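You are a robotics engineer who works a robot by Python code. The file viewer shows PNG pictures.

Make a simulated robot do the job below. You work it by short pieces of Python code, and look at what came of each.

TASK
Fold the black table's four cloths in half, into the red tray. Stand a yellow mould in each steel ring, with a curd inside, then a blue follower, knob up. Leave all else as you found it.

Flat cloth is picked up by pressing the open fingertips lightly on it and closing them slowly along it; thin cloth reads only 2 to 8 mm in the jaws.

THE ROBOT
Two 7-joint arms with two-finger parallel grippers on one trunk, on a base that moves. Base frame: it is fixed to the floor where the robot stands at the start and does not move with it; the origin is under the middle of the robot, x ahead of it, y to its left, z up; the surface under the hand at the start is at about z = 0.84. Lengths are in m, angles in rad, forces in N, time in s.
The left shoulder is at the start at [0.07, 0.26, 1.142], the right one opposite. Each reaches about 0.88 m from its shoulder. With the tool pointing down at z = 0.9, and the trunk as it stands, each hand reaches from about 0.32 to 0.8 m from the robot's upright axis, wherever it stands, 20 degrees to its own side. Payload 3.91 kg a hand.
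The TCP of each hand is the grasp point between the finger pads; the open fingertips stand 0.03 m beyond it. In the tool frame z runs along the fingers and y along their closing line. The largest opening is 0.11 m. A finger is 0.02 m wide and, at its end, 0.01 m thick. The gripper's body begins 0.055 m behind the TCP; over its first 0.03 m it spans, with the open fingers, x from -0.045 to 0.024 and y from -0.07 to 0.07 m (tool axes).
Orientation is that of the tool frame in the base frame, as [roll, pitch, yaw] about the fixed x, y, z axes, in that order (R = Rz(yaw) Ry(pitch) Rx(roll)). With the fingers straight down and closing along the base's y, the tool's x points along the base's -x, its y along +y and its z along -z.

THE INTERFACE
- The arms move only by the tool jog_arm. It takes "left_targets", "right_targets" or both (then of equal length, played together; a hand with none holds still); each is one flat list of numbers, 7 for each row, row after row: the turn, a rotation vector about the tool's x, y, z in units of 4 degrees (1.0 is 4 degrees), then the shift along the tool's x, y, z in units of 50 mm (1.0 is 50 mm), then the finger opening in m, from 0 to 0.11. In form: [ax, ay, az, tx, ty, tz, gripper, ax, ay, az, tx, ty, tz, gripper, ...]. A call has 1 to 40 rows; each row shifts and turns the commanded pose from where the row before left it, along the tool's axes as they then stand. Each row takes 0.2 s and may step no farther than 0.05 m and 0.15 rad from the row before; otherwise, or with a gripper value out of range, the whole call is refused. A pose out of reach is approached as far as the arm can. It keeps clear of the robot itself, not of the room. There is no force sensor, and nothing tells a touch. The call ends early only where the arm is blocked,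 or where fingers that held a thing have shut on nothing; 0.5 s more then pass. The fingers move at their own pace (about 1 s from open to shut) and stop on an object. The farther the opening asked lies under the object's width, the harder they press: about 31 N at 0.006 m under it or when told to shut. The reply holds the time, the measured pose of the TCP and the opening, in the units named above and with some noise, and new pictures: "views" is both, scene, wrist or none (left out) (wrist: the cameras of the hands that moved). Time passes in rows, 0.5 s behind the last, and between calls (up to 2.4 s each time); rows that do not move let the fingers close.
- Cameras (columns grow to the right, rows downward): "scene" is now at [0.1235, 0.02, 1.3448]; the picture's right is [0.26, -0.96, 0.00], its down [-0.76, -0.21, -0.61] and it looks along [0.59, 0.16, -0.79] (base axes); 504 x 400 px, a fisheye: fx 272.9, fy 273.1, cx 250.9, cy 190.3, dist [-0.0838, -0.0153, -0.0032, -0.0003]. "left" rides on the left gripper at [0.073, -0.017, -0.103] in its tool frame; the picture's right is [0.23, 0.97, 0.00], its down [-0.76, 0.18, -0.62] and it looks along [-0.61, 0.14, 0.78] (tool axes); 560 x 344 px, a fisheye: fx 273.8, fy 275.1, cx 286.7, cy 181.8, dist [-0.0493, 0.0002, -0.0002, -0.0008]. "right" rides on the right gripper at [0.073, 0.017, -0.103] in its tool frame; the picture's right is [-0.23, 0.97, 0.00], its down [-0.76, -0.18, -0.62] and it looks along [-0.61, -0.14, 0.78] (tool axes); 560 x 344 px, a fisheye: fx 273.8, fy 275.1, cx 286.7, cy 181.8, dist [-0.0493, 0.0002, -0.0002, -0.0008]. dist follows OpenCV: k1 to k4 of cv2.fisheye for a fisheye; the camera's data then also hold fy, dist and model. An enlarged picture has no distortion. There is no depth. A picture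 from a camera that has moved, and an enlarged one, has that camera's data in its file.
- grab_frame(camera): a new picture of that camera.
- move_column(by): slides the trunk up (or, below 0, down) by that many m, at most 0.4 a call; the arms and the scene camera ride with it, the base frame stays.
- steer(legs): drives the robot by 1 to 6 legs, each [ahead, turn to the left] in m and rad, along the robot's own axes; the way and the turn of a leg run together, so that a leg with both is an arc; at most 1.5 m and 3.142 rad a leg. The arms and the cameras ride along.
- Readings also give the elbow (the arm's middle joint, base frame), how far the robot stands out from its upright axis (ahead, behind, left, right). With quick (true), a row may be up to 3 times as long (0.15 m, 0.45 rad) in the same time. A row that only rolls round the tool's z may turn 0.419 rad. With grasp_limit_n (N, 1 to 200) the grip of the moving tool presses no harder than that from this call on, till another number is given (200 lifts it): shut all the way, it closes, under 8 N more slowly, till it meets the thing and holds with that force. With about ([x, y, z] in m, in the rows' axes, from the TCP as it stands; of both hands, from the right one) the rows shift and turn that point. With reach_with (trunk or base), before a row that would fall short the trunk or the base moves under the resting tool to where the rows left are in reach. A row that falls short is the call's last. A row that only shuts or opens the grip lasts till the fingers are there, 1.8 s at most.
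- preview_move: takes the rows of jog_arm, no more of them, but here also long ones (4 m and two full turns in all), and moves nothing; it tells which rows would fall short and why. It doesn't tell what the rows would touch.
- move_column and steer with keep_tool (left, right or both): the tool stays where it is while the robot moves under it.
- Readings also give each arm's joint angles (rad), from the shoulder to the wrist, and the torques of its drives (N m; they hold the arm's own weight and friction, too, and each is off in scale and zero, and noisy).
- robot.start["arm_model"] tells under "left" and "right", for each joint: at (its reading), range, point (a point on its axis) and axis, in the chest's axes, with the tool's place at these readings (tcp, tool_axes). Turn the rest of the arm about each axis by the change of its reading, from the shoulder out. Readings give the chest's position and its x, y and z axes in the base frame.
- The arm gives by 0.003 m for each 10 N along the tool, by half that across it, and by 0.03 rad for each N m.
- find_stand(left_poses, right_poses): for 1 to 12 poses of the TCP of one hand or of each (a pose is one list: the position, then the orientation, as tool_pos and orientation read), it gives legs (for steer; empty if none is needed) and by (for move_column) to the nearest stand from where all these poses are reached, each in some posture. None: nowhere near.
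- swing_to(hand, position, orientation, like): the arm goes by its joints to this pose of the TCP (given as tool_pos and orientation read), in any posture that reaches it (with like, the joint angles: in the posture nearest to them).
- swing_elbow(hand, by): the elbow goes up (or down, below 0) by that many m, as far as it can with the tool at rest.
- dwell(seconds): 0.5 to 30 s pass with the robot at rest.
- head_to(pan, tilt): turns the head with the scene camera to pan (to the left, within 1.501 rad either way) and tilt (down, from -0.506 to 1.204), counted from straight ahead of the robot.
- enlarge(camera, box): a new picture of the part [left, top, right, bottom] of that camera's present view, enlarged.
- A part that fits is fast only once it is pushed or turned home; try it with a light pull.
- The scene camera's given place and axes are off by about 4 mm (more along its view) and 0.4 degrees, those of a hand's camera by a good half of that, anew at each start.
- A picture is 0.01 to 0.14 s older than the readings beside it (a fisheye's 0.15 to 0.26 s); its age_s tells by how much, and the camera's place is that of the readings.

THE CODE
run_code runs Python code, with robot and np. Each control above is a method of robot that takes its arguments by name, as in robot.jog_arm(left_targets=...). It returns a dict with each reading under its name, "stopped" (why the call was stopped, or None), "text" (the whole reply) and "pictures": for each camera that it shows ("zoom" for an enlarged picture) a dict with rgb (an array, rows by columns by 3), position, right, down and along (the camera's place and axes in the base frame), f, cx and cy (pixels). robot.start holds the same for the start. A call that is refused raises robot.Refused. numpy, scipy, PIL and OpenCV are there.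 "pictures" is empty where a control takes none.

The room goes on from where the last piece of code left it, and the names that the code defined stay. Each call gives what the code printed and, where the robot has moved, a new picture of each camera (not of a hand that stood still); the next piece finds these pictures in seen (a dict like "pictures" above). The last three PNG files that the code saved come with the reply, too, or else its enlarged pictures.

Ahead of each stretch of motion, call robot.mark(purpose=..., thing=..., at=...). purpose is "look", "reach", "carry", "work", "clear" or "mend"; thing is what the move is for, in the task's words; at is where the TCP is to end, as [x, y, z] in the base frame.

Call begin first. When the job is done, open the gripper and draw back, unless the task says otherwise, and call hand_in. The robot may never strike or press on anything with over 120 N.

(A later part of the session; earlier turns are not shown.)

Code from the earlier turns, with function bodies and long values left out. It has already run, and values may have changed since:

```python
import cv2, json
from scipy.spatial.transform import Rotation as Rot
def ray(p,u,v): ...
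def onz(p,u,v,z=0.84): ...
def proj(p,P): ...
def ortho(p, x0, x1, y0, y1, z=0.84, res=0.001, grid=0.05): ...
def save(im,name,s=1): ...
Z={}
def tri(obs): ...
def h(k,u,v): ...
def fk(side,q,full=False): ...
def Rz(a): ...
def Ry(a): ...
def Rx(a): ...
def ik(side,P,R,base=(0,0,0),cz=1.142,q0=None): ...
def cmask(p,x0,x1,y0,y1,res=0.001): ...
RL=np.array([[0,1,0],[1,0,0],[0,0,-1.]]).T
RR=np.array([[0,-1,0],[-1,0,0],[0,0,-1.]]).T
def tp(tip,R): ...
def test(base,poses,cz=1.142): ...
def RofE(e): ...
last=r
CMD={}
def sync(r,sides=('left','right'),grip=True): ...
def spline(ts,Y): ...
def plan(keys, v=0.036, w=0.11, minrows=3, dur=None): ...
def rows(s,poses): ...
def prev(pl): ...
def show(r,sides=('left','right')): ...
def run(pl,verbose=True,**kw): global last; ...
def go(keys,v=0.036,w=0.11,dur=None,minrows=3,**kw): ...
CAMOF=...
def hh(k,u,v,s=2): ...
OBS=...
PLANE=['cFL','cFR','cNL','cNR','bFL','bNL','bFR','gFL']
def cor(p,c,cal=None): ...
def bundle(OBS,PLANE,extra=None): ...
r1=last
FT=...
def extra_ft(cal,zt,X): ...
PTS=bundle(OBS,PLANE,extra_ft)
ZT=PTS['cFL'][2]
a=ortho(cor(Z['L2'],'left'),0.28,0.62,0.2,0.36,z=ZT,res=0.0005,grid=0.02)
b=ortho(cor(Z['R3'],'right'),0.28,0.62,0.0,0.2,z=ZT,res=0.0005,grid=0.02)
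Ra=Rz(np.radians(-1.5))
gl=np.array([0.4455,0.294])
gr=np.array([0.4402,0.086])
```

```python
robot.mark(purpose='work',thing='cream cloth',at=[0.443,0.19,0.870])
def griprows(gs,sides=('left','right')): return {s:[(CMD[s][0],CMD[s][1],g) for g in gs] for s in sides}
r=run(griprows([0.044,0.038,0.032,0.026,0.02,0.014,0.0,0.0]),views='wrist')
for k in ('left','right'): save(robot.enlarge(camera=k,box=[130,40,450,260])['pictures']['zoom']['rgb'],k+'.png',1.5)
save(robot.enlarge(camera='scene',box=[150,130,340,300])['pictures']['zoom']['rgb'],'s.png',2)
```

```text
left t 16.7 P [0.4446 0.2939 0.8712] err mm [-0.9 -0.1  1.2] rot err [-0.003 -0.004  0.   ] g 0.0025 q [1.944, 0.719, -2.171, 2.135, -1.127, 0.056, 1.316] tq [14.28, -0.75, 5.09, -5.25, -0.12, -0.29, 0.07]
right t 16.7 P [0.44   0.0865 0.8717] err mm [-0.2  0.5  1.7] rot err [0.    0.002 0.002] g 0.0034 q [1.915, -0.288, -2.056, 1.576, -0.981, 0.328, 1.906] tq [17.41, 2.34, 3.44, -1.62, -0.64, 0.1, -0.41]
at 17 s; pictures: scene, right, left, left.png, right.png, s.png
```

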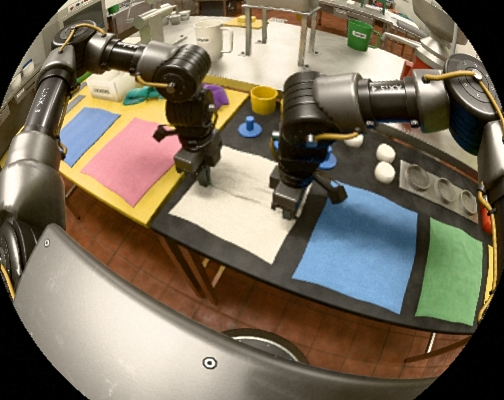

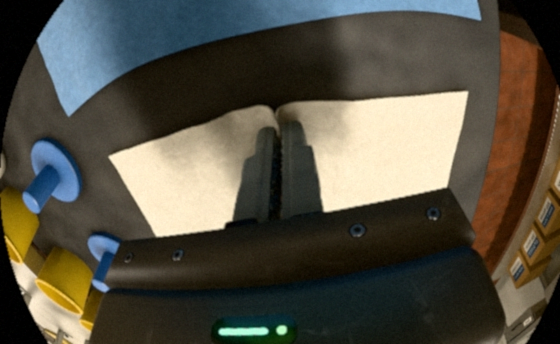

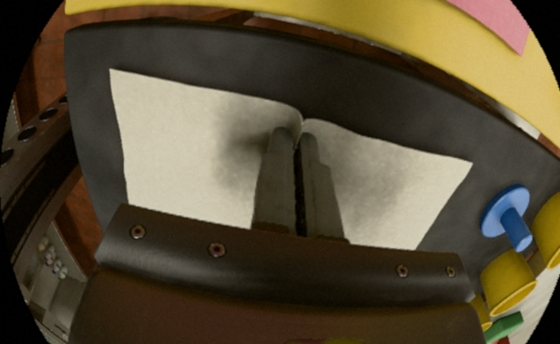

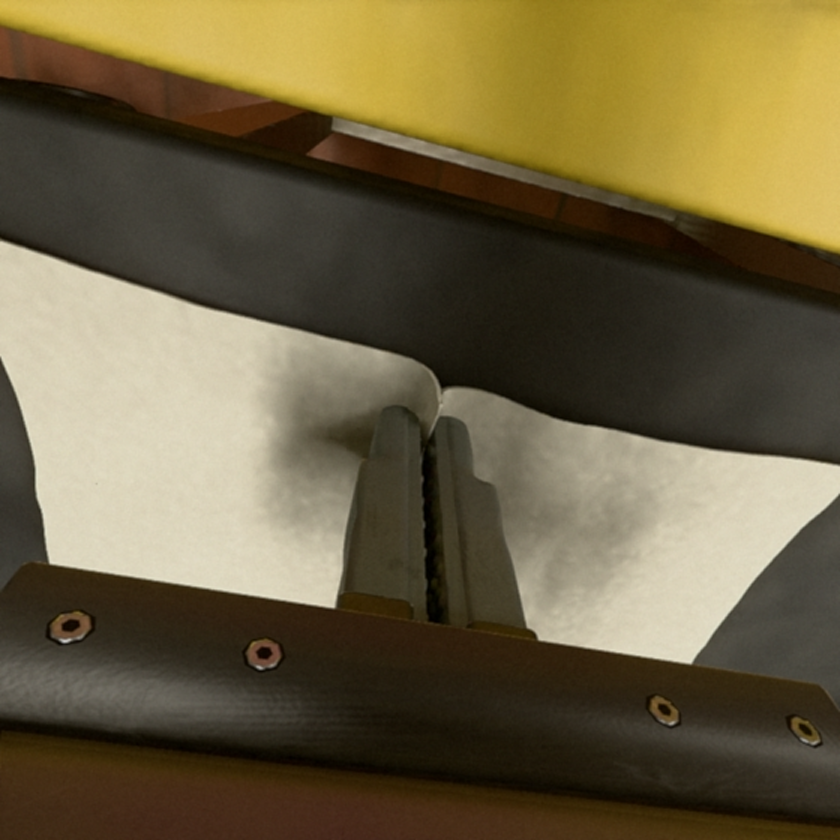

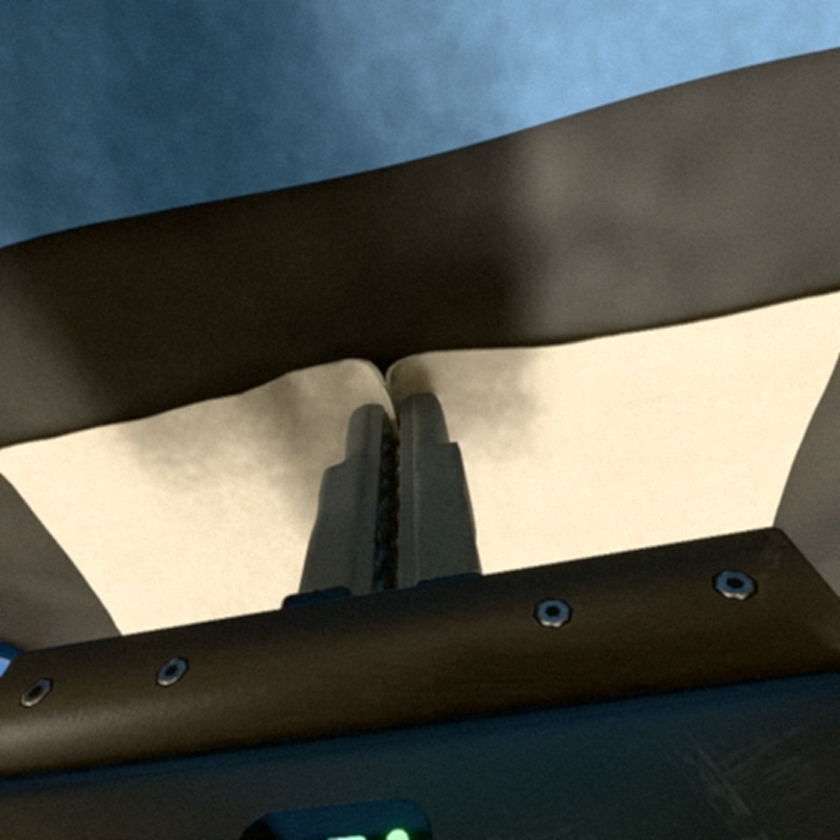

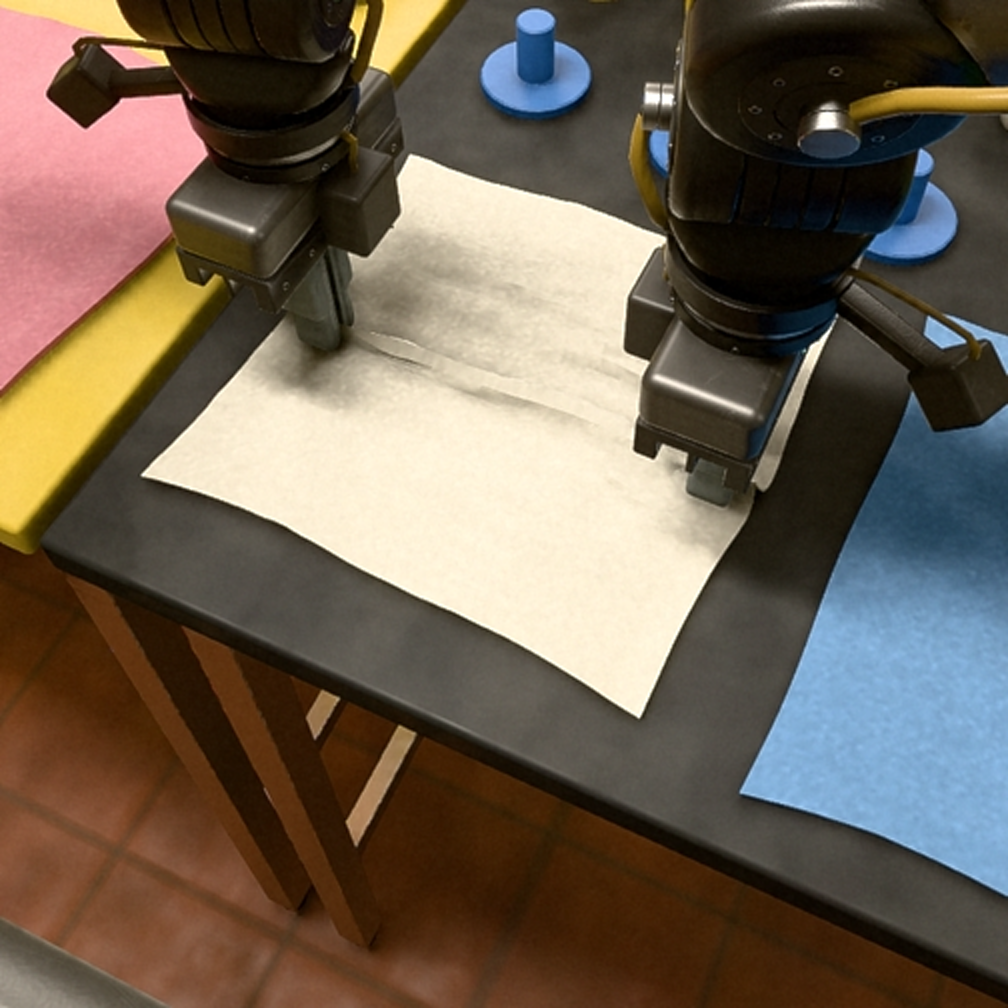

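```python
pl_,pr_=cor(seen['left'],'left'),cor(seen['right'],'right')
print(onz(pl_,109.5,69,ZT),onz(pl_,473,163,ZT))
print(onz(pr_,468,90.5,ZT),onz(pr_,108,156,ZT))
a=ortho(pl_,0.28,0.62,0.2,0.36,z=ZT,res=0.0005,grid=0.02)
b=ortho(pr_,0.28,0.62,0.0,0.2,z=ZT,res=0.0005,grid=0.02)
save(np.hstack([a,b]),'o.png',1.3)
```

```text
[0.33417685 0.32730791 0.84371701] [0.57192215 0.31250647 0.84371701]
[0.31939499 0.07505779 0.84371701] [0.56066523 0.06080661 0.84371701]
at 17 s; pictures: o.png
```

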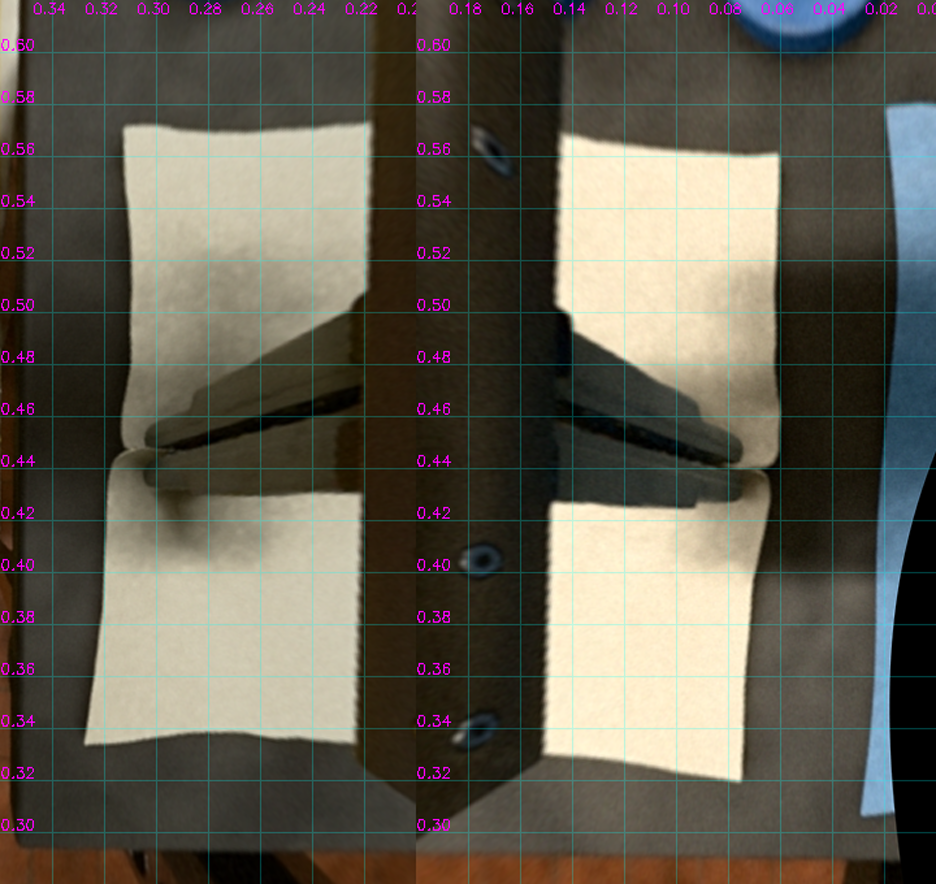

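```python
robot.mark(purpose='work',thing='cream cloth',at=[0.48,0.0,1.07])
def two(c,ztip,yaw=0.,tilt=0.,sep=0.208,g=0.0):
    # c: xy of the middle between the fingertips
    A=Rz(yaw); out={}
    for s,R0,sg in(('left',RL,1),('right',RR,-1)):
        R=A@Ry(-np.radians(tilt))@R0
        tip=np.array([c[0],c[1],ztip])+A@[0,sg*sep/2,0]
        out[s]=(tip-0.03*R[:,2],R,g)
    return out
def keys2(L): return {s:[a[s] for a in L] for s in('left','right')}
y0=np.radians(-1.5)
pl=plan(keys2([two((0.443,0.19),0.90,y0),two((0.445,0.18),0.995,y0),two((0.48,0.0),1.04,0)]),v=0.03,dur=[3,3,7])
print(len(pl['left']),prev(pl))
r=run(pl,views='both')
save(robot.enlarge(camera='scene',box=[170,80,450,330])['pictures']['zoom']['rgb'],'s.png',2)
for k in ('left','right'): save(r['pictures'][k]['rgb'],k+'.png',2)
```

```text
14 every row is in reach
left t 20.0 P [0.4798 0.1036 1.0703] err mm [-0.2 -0.4  0.3] rot err [-0.002 -0.004 -0.004] g 0.0025 q [2.274, 0.237, -1.948, 1.833, -1.199, 0.604, 1.576] tq [15.32, 4.01, 5.69, -7.65, -0.05, 0.03, 0.06]
right t 20.0 P [ 0.4802 -0.1037  1.0706] err mm [0.2 0.3 0.6] rot err [-0.007  0.     0.002] g 0.0025 q [2.321, 0.215, -2.026, 1.834, -1.119, 0.637, 1.592] tq [18.52, 0.1, 4.24, -3.98, -0.58, 0.15, -0.43]
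at 20 s; pictures: scene, right, left, s.png, left.png, right.png
```

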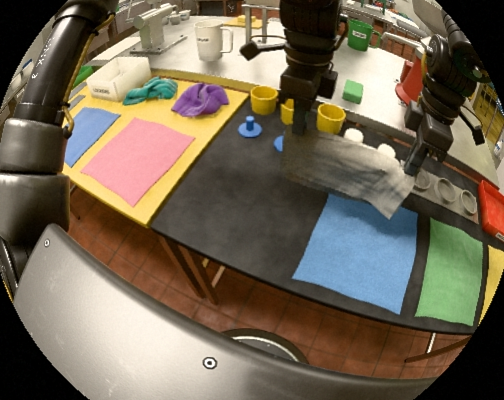

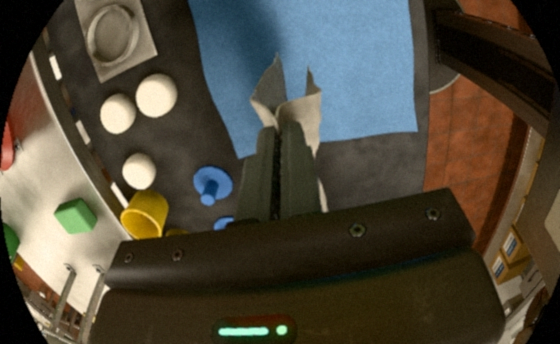

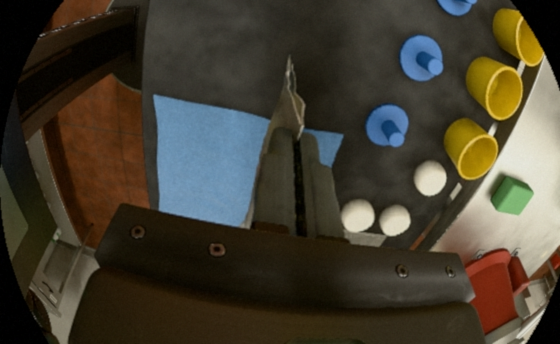

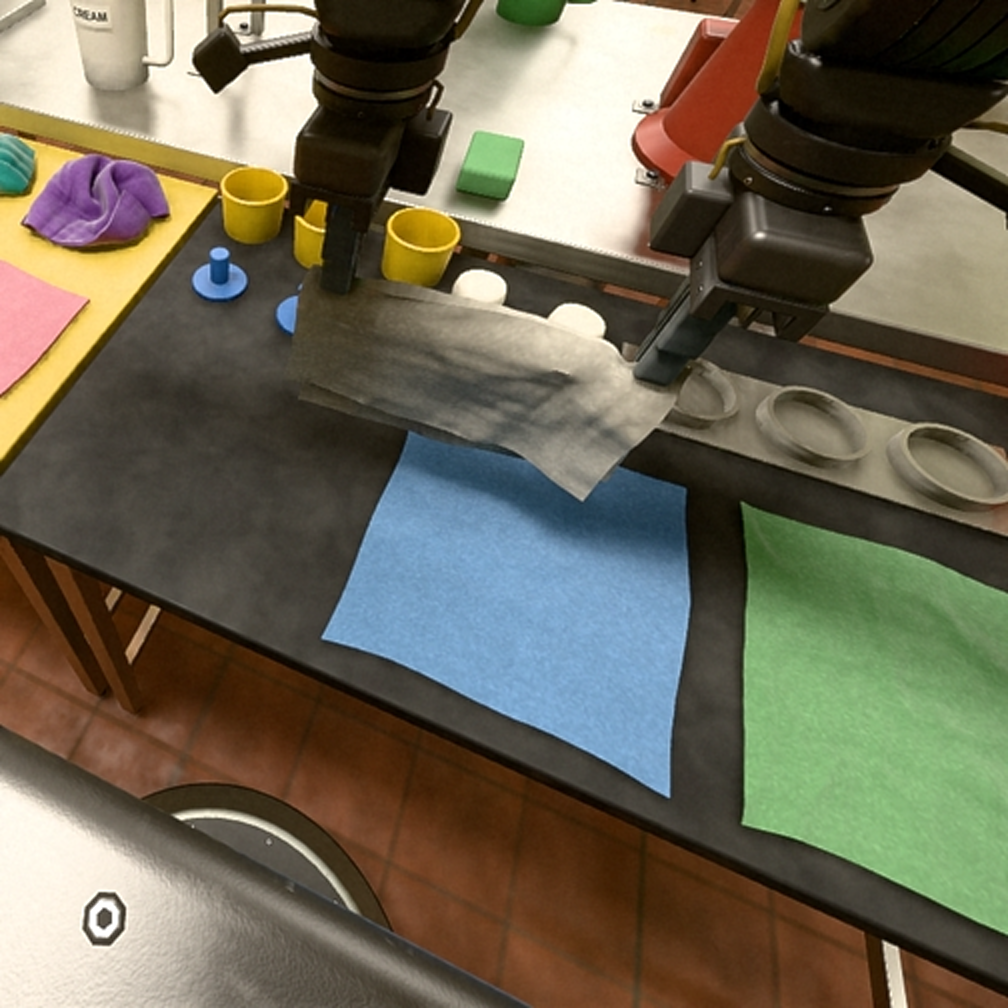

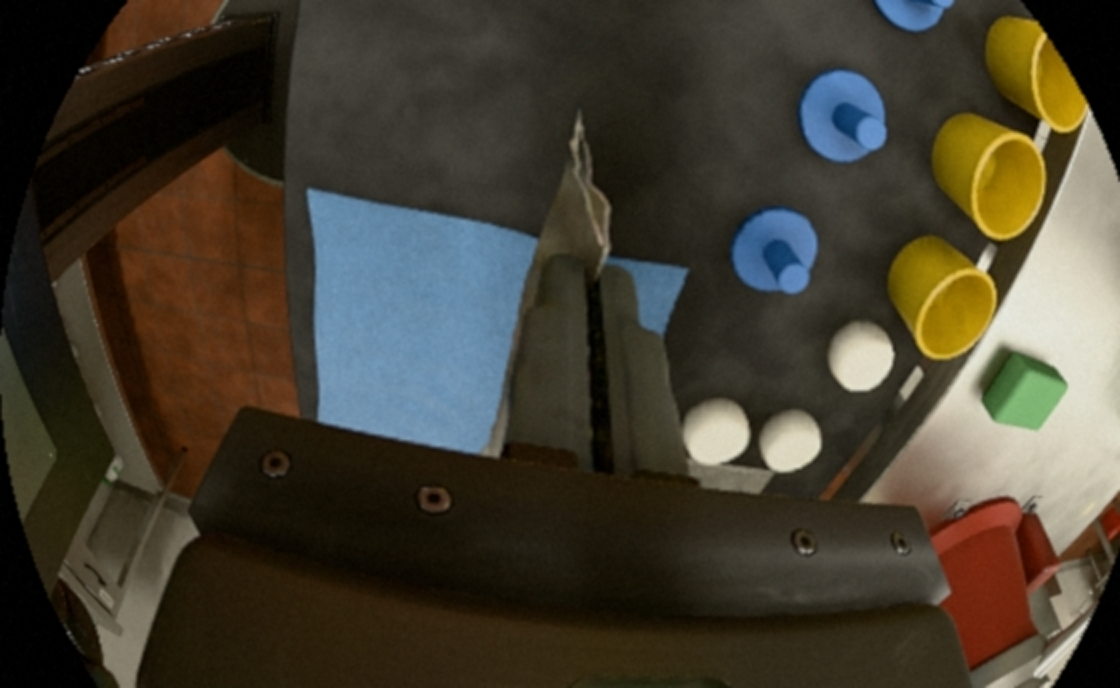

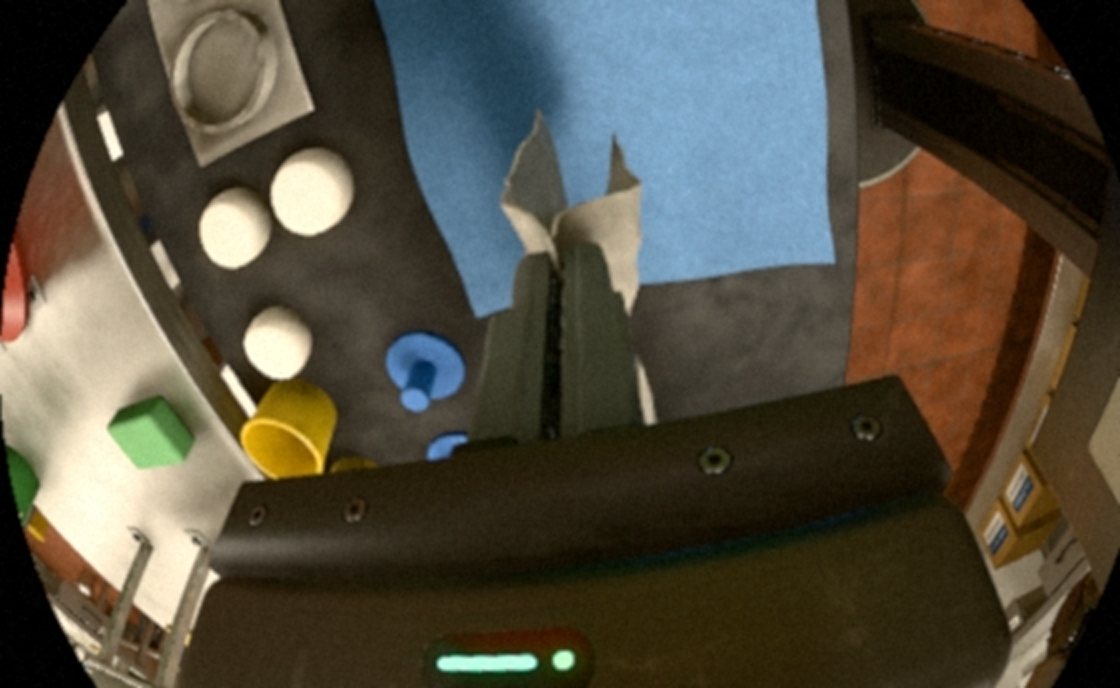

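```python
def zoom(name,cam,box,s=2,do=True):
    Z[name]=robot.enlarge(camera=cam,box=box)['pictures']['zoom']; CAMOF[name]=cam
    if do: save(Z[name]['rgb'],name+'.png',s)
    return Z[name]
zoom('L3','left',[335,20,525,240]);zoom('R4','right',[75,0,240,245]);zoom('S3','scene',[405,160,500,230]);
```

```text
at 21 s; pictures: L3.png, R4.png, S3.png
```

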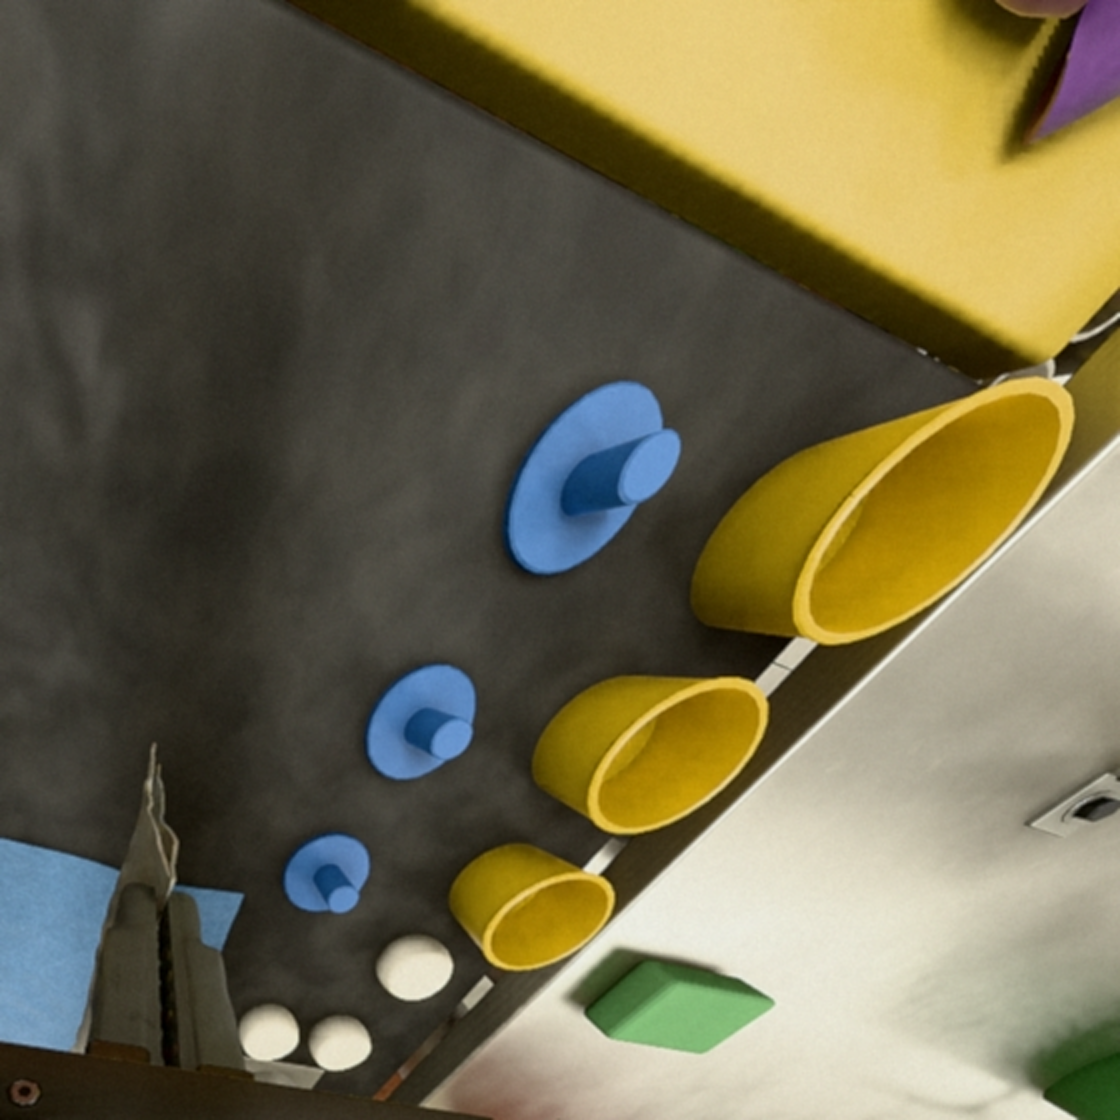

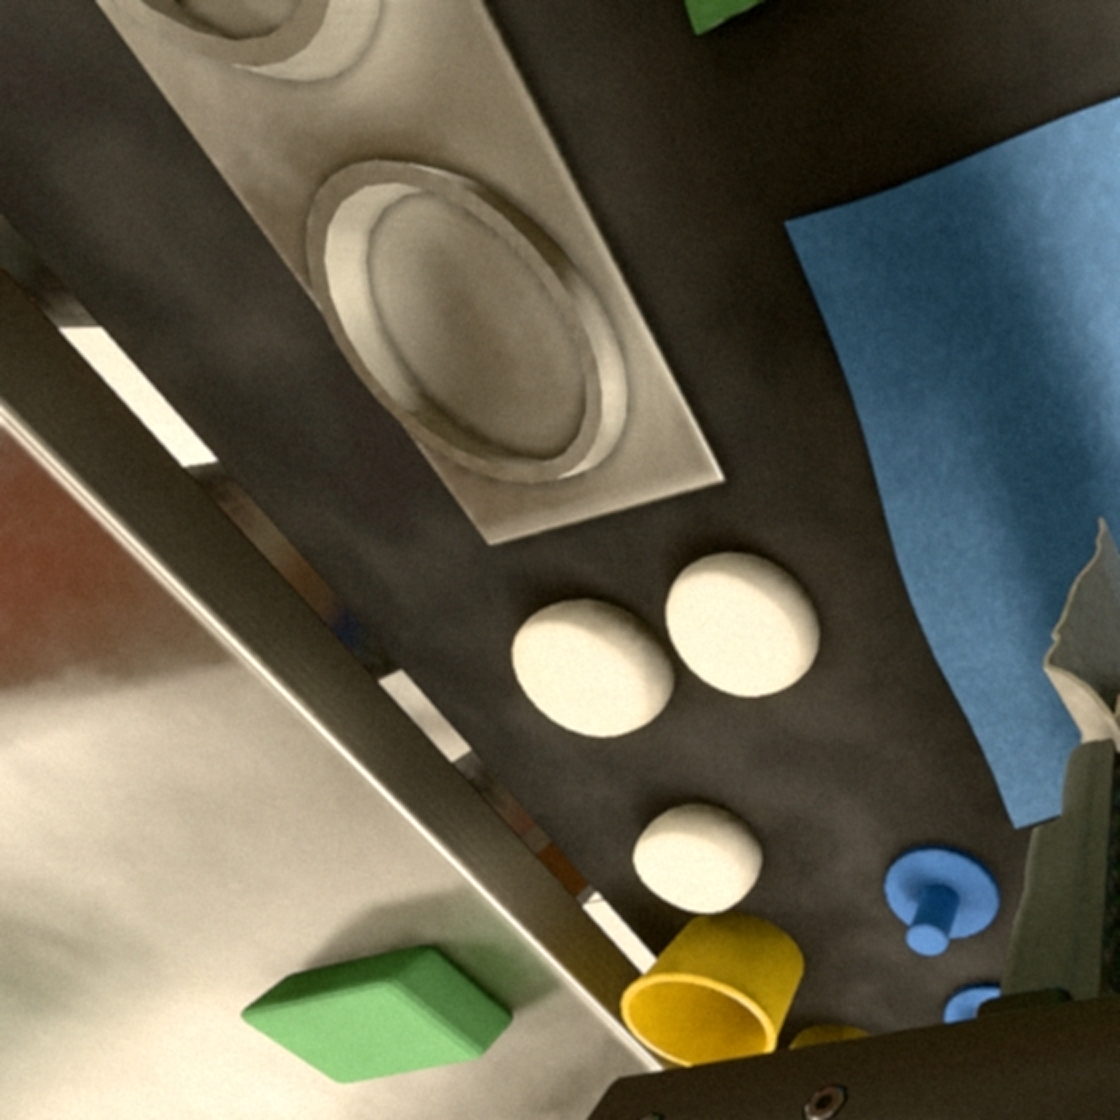

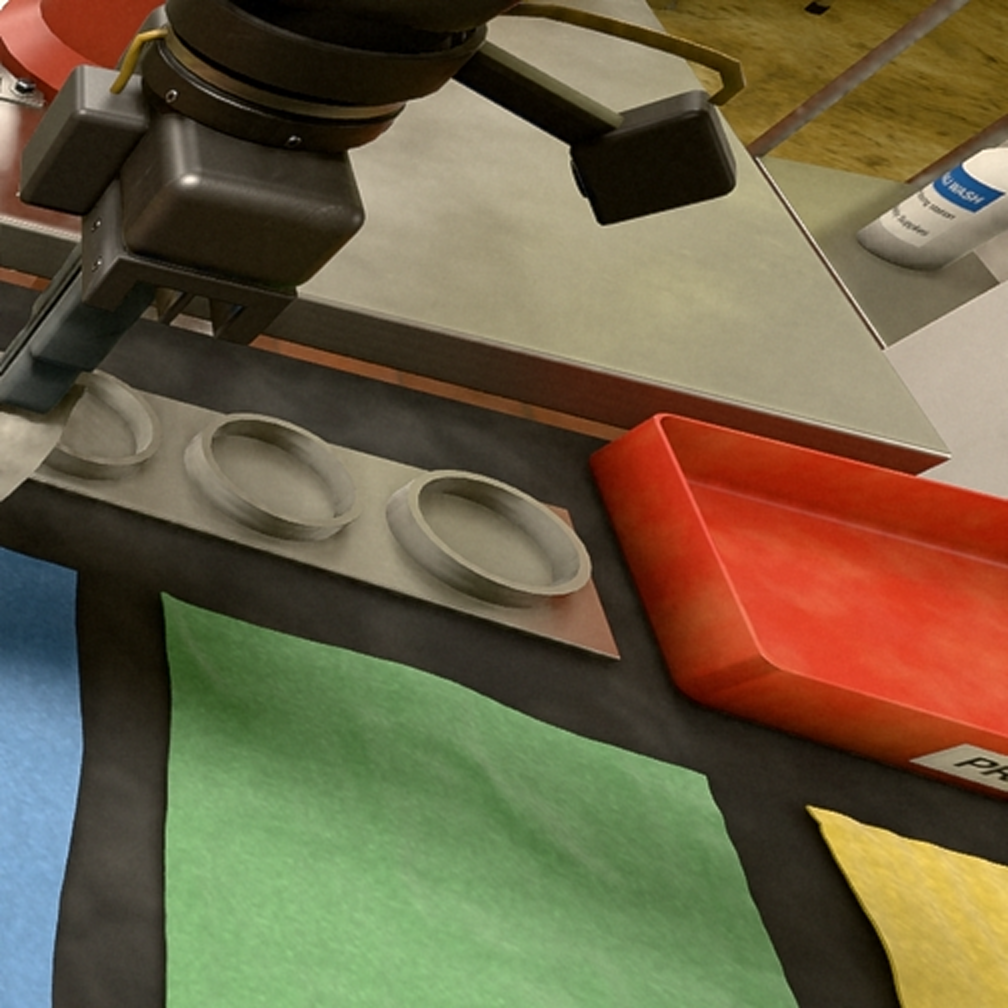

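```python
robot.mark(purpose='carry',thing='cream cloth',at=[0.67,-0.695,0.88])
robot.head_to(pan=0.0,tilt=0.85)
r=robot.steer(legs=[[0,-1.48]])
print(r['text'])
save(r['pictures']['scene']['rgb'],'s.png',2)
```

```text
time_s: 26.5
left_tool_pos: [0.14, -0.4706, 1.0699]
left_orientation: [3.138, 0.002, 0.071]
left_grip_width: 0.0025
left_joint angles: [2.274, 0.239, -1.946, 1.834, -1.199, 0.604, 1.576]
left_joint torques: [16.13, 4.07, 5.31, -7.71, -0.04, 0.12, 0.07]
left_elbow: [0.348, -0.338, 1.375]
right_tool_pos: [-0.0664, -0.4864, 1.0702]
right_orientation: [3.14, -0.003, -3.07]
right_grip_width: 0.0022
right_joint angles: [2.318, 0.216, -2.021, 1.836, -1.119, 0.635, 1.6]
right_joint torques: [18.51, -0.13, 4.3, -3.8, -0.52, 0.1, -0.4]
right_elbow: [-0.287, -0.377, 1.387]
trunk travel left (down, up): [-0.651, 0.289]
robot x, y, heading: [0.0012, 0.0003, -1.495]
stands out: [0.54, 0.28, 0.39, 0.38]
chest position: [0.0006, -0.0002, 1.1413]
chest axes: [[0.0751, -0.9972, -0.0002], [0.9972, 0.0751, -0.0005], [0.0005, -0.0001, 1.0]]
head pan, tilt: [0.002, 0.85]
at 27 s; pictures: scene, right, left, s.png
```

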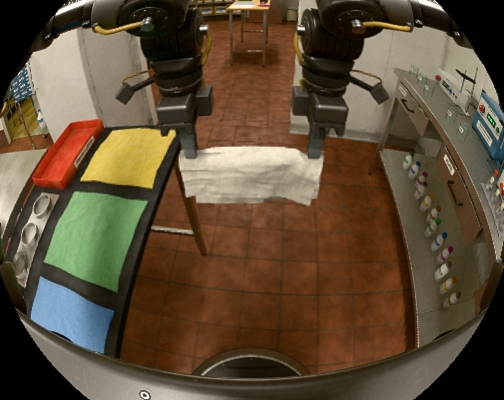

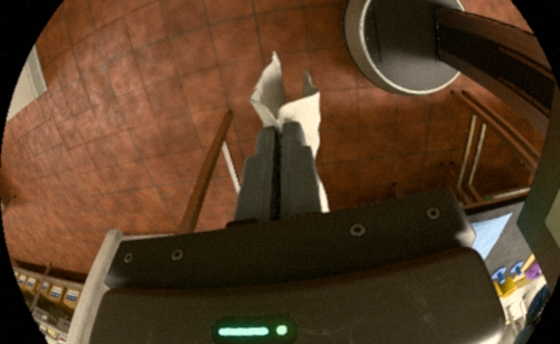

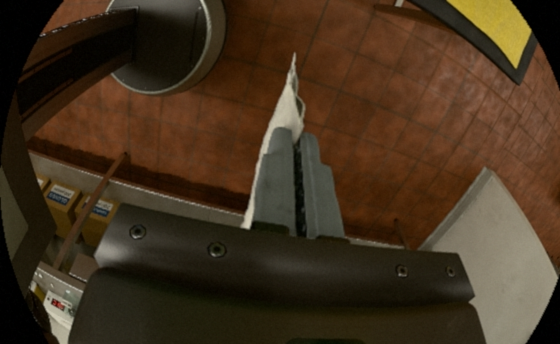

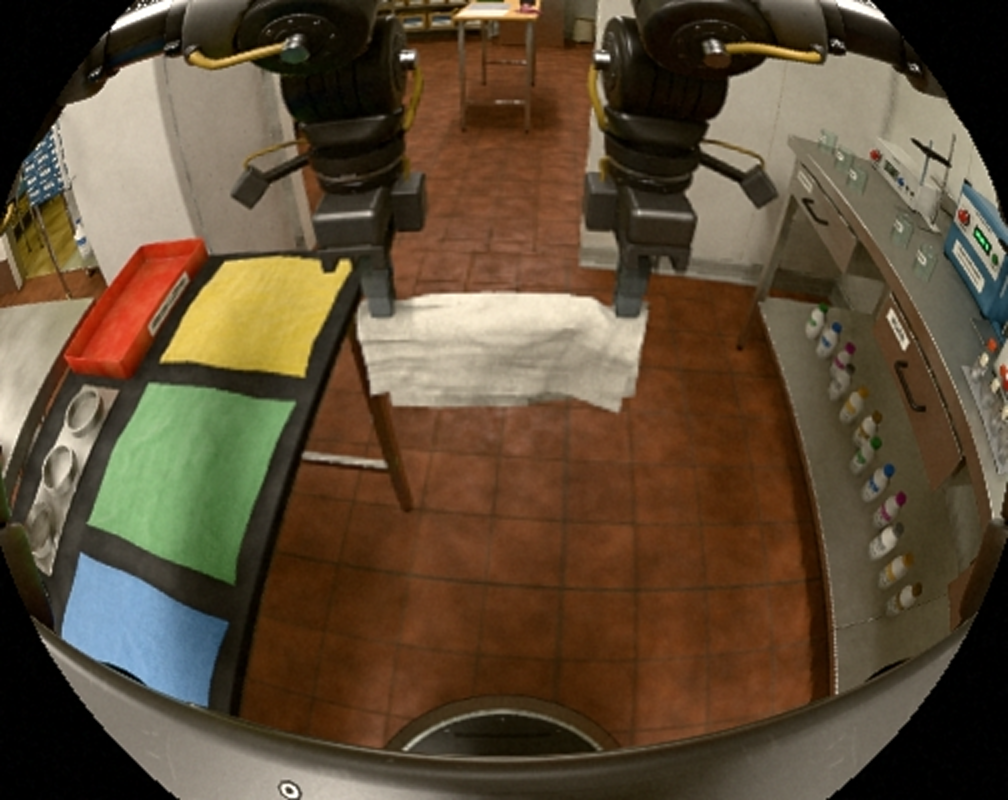

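```python
zoom('S4','scene',[25,110,190,300],do=False)
r=robot.steer(legs=[[0.55,0],[0,1.30]])
print(r['text'])
save(r['pictures']['scene']['rgb'],'s.png',2)
save(Z['S4']['rgb'],'S4.png',2)
```

```text
time_s: 33.5
left_tool_pos: [0.5334, -0.5483, 1.0696]
left_orientation: [3.14, 0.002, 1.365]
left_grip_width: 0.0025
left_joint angles: [2.272, 0.237, -1.946, 1.833, -1.201, 0.604, 1.581]
left_joint torques: [16.09, 3.79, 4.89, -7.61, 0.01, 0.11, 0.15]
left_elbow: [0.464, -0.312, 1.374]
right_tool_pos: [0.4909, -0.7505, 1.0705]
right_orientation: [3.138, -0.004, -1.777]
right_grip_width: 0.0025
right_joint angles: [2.318, 0.216, -2.021, 1.834, -1.121, 0.637, 1.593]
right_joint torques: [17.78, -0.23, 4.43, -4.08, -0.43, 0.08, -0.47]
right_elbow: [0.325, -0.931, 1.387]
trunk travel left (down, up): [-0.651, 0.289]
robot x, y, heading: [0.0423, -0.5518, -0.207]
stands out: [0.54, 0.28, 0.39, 0.38]
chest position: [0.0427, -0.5504, 1.1413]
chest axes: [[0.9784, -0.2065, -0.0002], [0.2065, 0.9784, -0.0004], [0.0002, 0.0003, 1.0]]
head pan, tilt: [0.002, 0.85]
at 34 s; pictures: scene, right, left, s.png, S4.png
```

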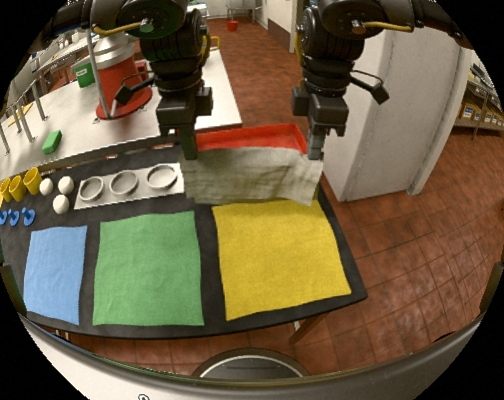

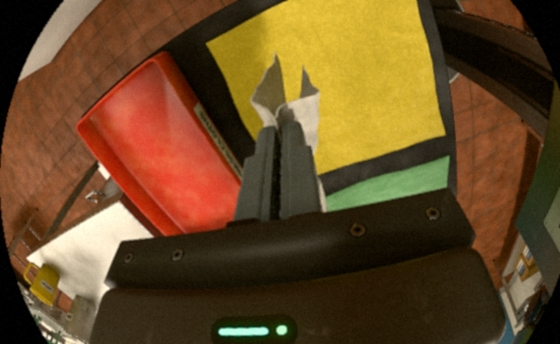

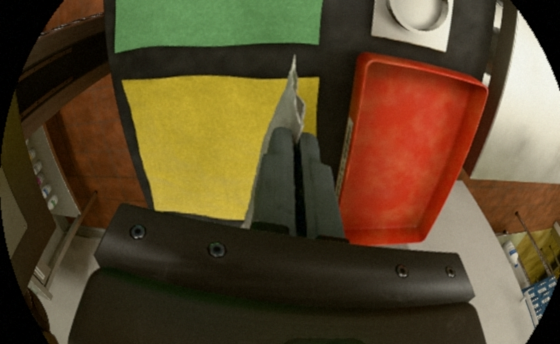

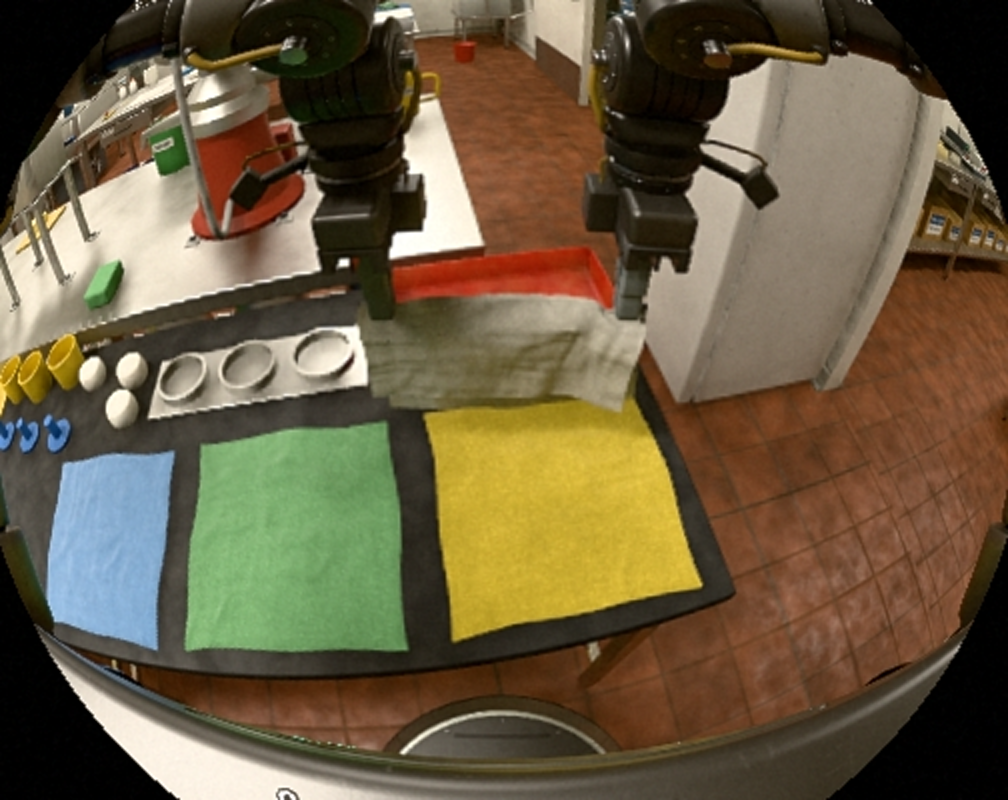

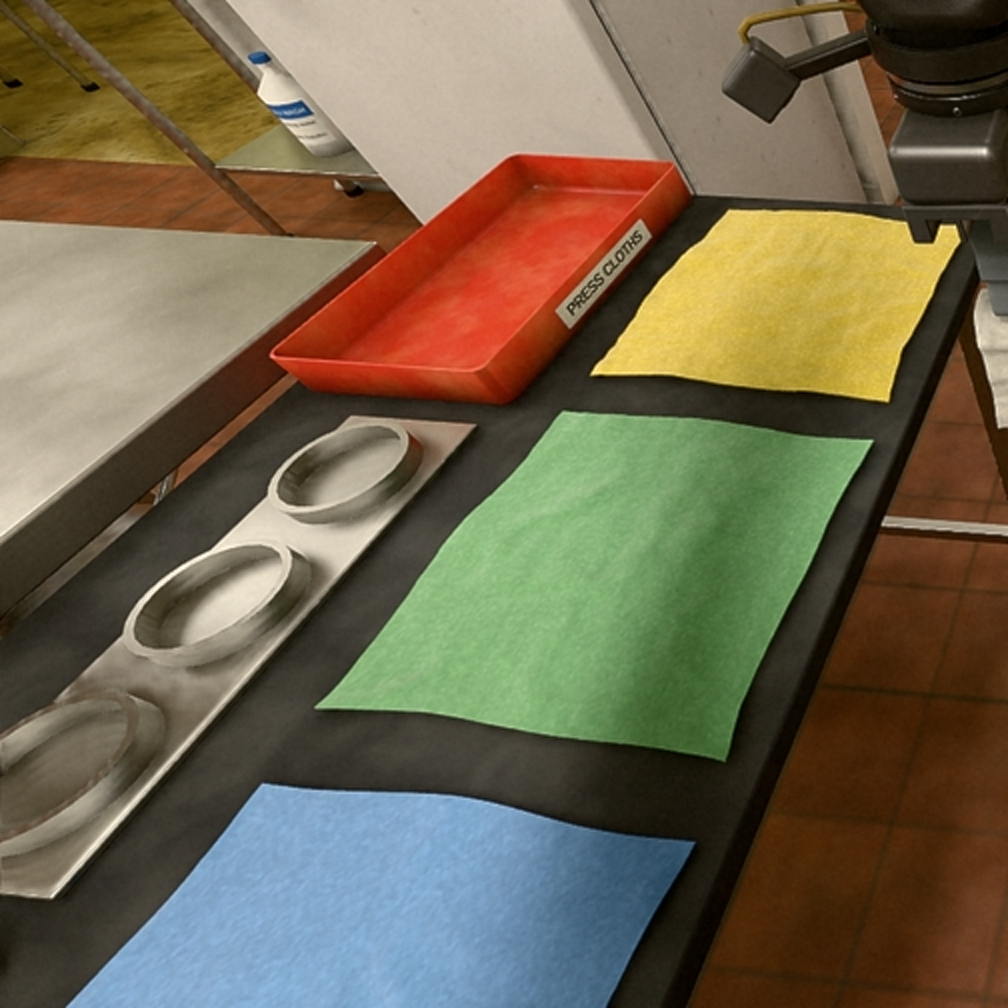

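```python
def chestT(r):
    A=np.array(r['chest axes']); yaw=np.arctan2(A[0][1],A[0][0]); return np.array(r['chest position']),yaw
def ride(r_old,r_new,sides=('left','right')):
    p0,y0=chestT(r_old); p1,y1=chestT(r_new); D=Rz(y1-y0)
    for s in sides:
        CMD[s]=[p1+D@(CMD[s][0]-p0),D@CMD[s][1],CMD[s][2]]
def base(r=None):
    p,y=chestT(r or last); return (p[0],p[1],y)
def steer(legs):
    global last
    r=robot.steer(legs=legs); ride(last,r); last=r
    if r['stopped']: print(r['text'])
    print('base',np.round(base(),4)); return r
ride(last,r); last=r; show(r)
zoom('L4','left',[325,0,500,250],do=False);zoom('R5','right',[65,35,260,240],do=False);zoom('S5','scene',[20,150,375,335],do=False)
a=ortho(cor(Z['L4'],'left'),0.58,0.86,-0.9,-0.5,z=0.886,res=0.0005,grid=0.02)
b=ortho(cor(Z['R5'],'right'),0.58,0.86,-0.9,-0.5,z=0.886,res=0.0005,grid=0.02)
save(np.vstack([a,b]),'o.png',1.1)
save(ortho(cor(Z['S5'],'scene'),0.26,0.78,-0.9,0.06,z=ZT,res=0.0008,grid=0.05),'o2.png')
```

```text
left t 33.5 P [ 0.5334 -0.5483  1.0696] err mm [-0.2 -0.2 -0.4] rot err [-0.002 -0.001  0.002] g 0.0025 q [2.272, 0.237, -1.946, 1.833, -1.201, 0.604, 1.581] tq [16.09, 3.79, 4.89, -7.61, 0.01, 0.11, 0.15]
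right t 33.5 P [ 0.4909 -0.7505  1.0705] err mm [0.3 1.1 0.5] rot err [-0.003  0.004  0.002] g 0.0025 q [2.318, 0.216, -2.021, 1.834, -1.121, 0.637, 1.593] tq [17.78, -0.23, 4.43, -4.08, -0.43, 0.08, -0.47]
at 34 s; pictures: o.png, o2.png
```

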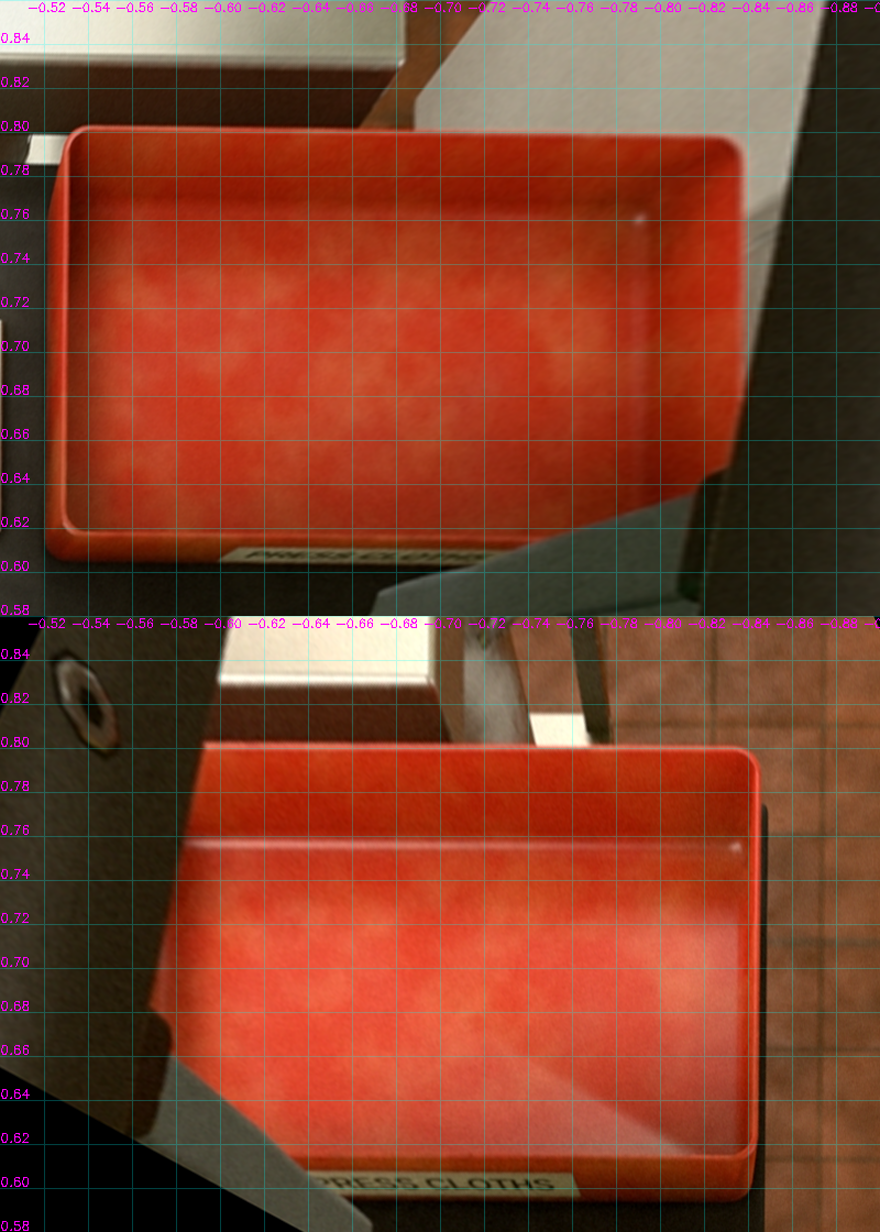

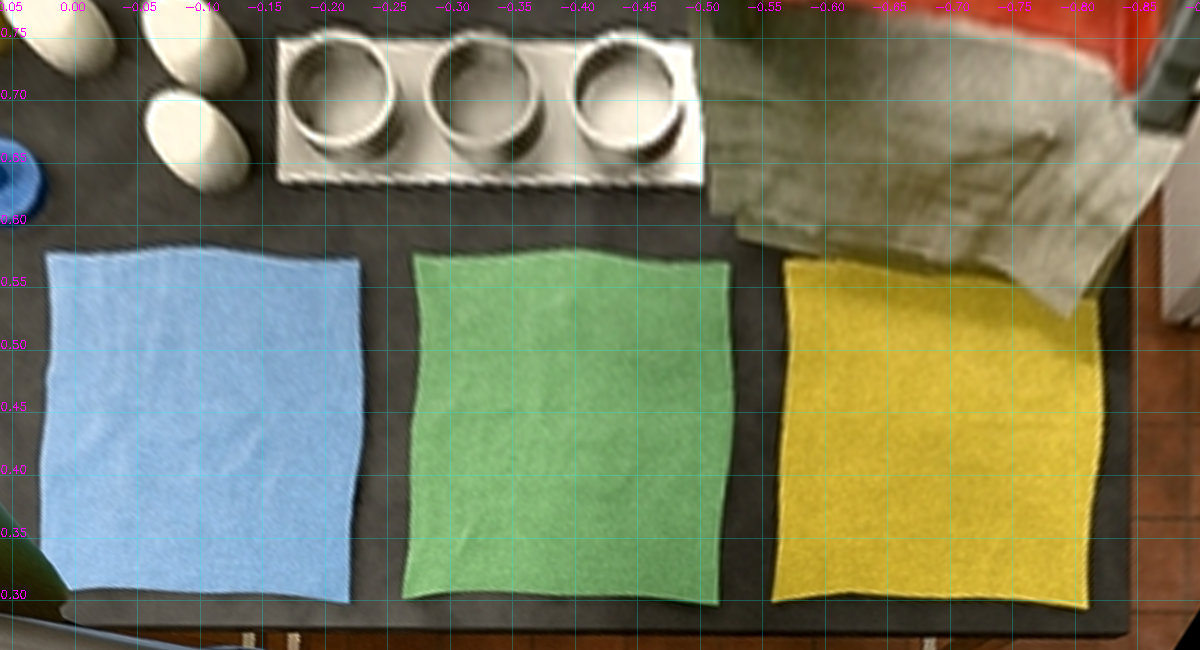

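```python
TY=-0.687; ty=np.radians(-0.8)
robot.mark(purpose='carry',thing='cream cloth',at=[0.655,TY,0.88])
K1=[two((0.74,TY+0.005),1.04,-0.04,22),two((0.835,TY),1.02,ty,33),two((0.828,TY),0.972,ty,32)]
K2=[two((0.775,TY),0.94,ty,28),two((0.73,TY),0.925,ty,24),two((0.695,TY),0.905,ty,20),two((0.672,TY),0.87,ty,16),two((0.662,TY),0.853,ty,15)]
print(prev(plan(keys2(K1+K2),v=0.03)))
pl=plan(keys2(K1),v=0.032,dur=[0,4,3]); print(len(pl['left']))
```

```text
every row is in reach
15
at 34 s; pictures: scene
```

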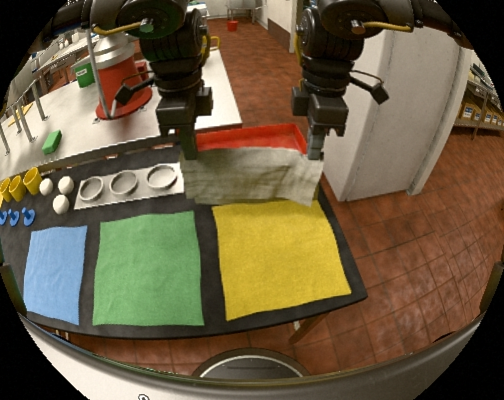

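```python
ps=cor(seen['scene'],'scene')
print('pillar',onz(ps,340,201,0),onz(ps,420,193,0),onz(ps,323,175,0))
def state2():
    t={s:CMD[s][0]+0.03*CMD[s][1][:,2] for s in CMD}
    c=(t['left']+t['right'])/2; d=t['left']-t['right']; yaw=np.arctan2(-d[0],d[1])
    z=Rz(-yaw)@CMD['left'][1][:,2]
    return [c[0],c[1],c[2],yaw,np.degrees(np.arctan2(z[0],-z[2])),np.linalg.norm(d),CMD['left'][2]]
def plan2(L,dur):
    # L rows: cx,cy,ztip,yaw,tilt,sep,g ; dur rows per segment
    Y=[state2()]+[list(a) for a in L]; ts=np.r_[0,np.cumsum(dur)]; N=int(round(ts[-1]))
    while True:
        S=spline(ts,Y)(np.linspace(0,ts[-1],N+1))
        Q=[two(a[:2],a[2],a[3],a[4],a[5],float(np.clip(a[6],0,.11))) for a in S]
        ok=all(np.linalg.norm(Q[i+1][s][0]-Q[i][s][0])<0.049 and Rot.from_matrix(Q[i+1][s][1].T@Q[i][s][1]).magnitude()<0.147 for i in range(N) for s in CMD)
        if ok: return keys2(Q[1:])
        N+=1
print(np.round(state2(),4))
pl=plan2([(0.74,TY+0.005,1.04,-0.04,22,.208,0),(0.835,TY,1.02,ty,33,.208,0),(0.828,TY,0.972,ty,32,.208,0)],[8,4,3])
print(len(pl['left']),prev(pl))
```

```text
pillar [ 1.11377029 -1.37345707  0.        ] [ 1.02895558 -2.1065242   0.        ] [ 1.36264624 -1.34599264  0.        ]
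[ 0.5121 -0.6498  1.04   -0.2081 -0.      0.208   0.    ]
15 every row is in reach
at 34 s; pictures: scene
```

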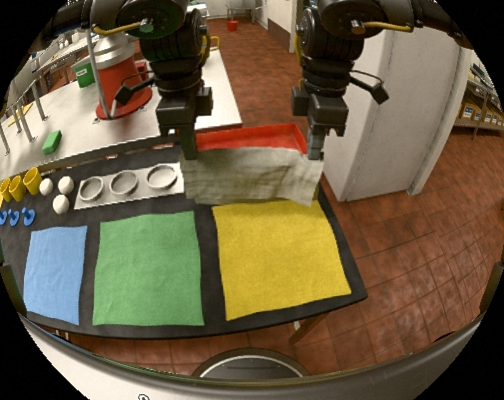

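```python
r=run(pl,views='both')
zoom('a','scene',[150,70,370,220]);zoom('b','left',[150,0,450,230]);zoom('c','right',[120,0,420,230]);
```

```text
left t 37.6 P [ 0.8127 -0.5823  0.9974] err mm [-0.9  0.5 -0. ] rot err [-0.    -0.005  0.003] g 0.0025 q [1.93, 0.003, -2.194, 0.967, -1.033, 0.117, 1.236] tq [23.39, 4.25, 3.41, -9.31, 0.21, -0.43, 0.03]
right t 37.6 P [ 0.8103 -0.7895  0.9972] err mm [-0.4  1.3 -0.2] rot err [ 0.002 -0.     0.002] g 0.0022 q [1.843, -0.117, -2.271, 0.616, -0.836, 0.394, 0.813] tq [27.65, 0.13, 1.41, -5.36, 0.32, -0.39, -0.46]
at 39 s; pictures: scene, right, left, a.png, b.png, c.png
```

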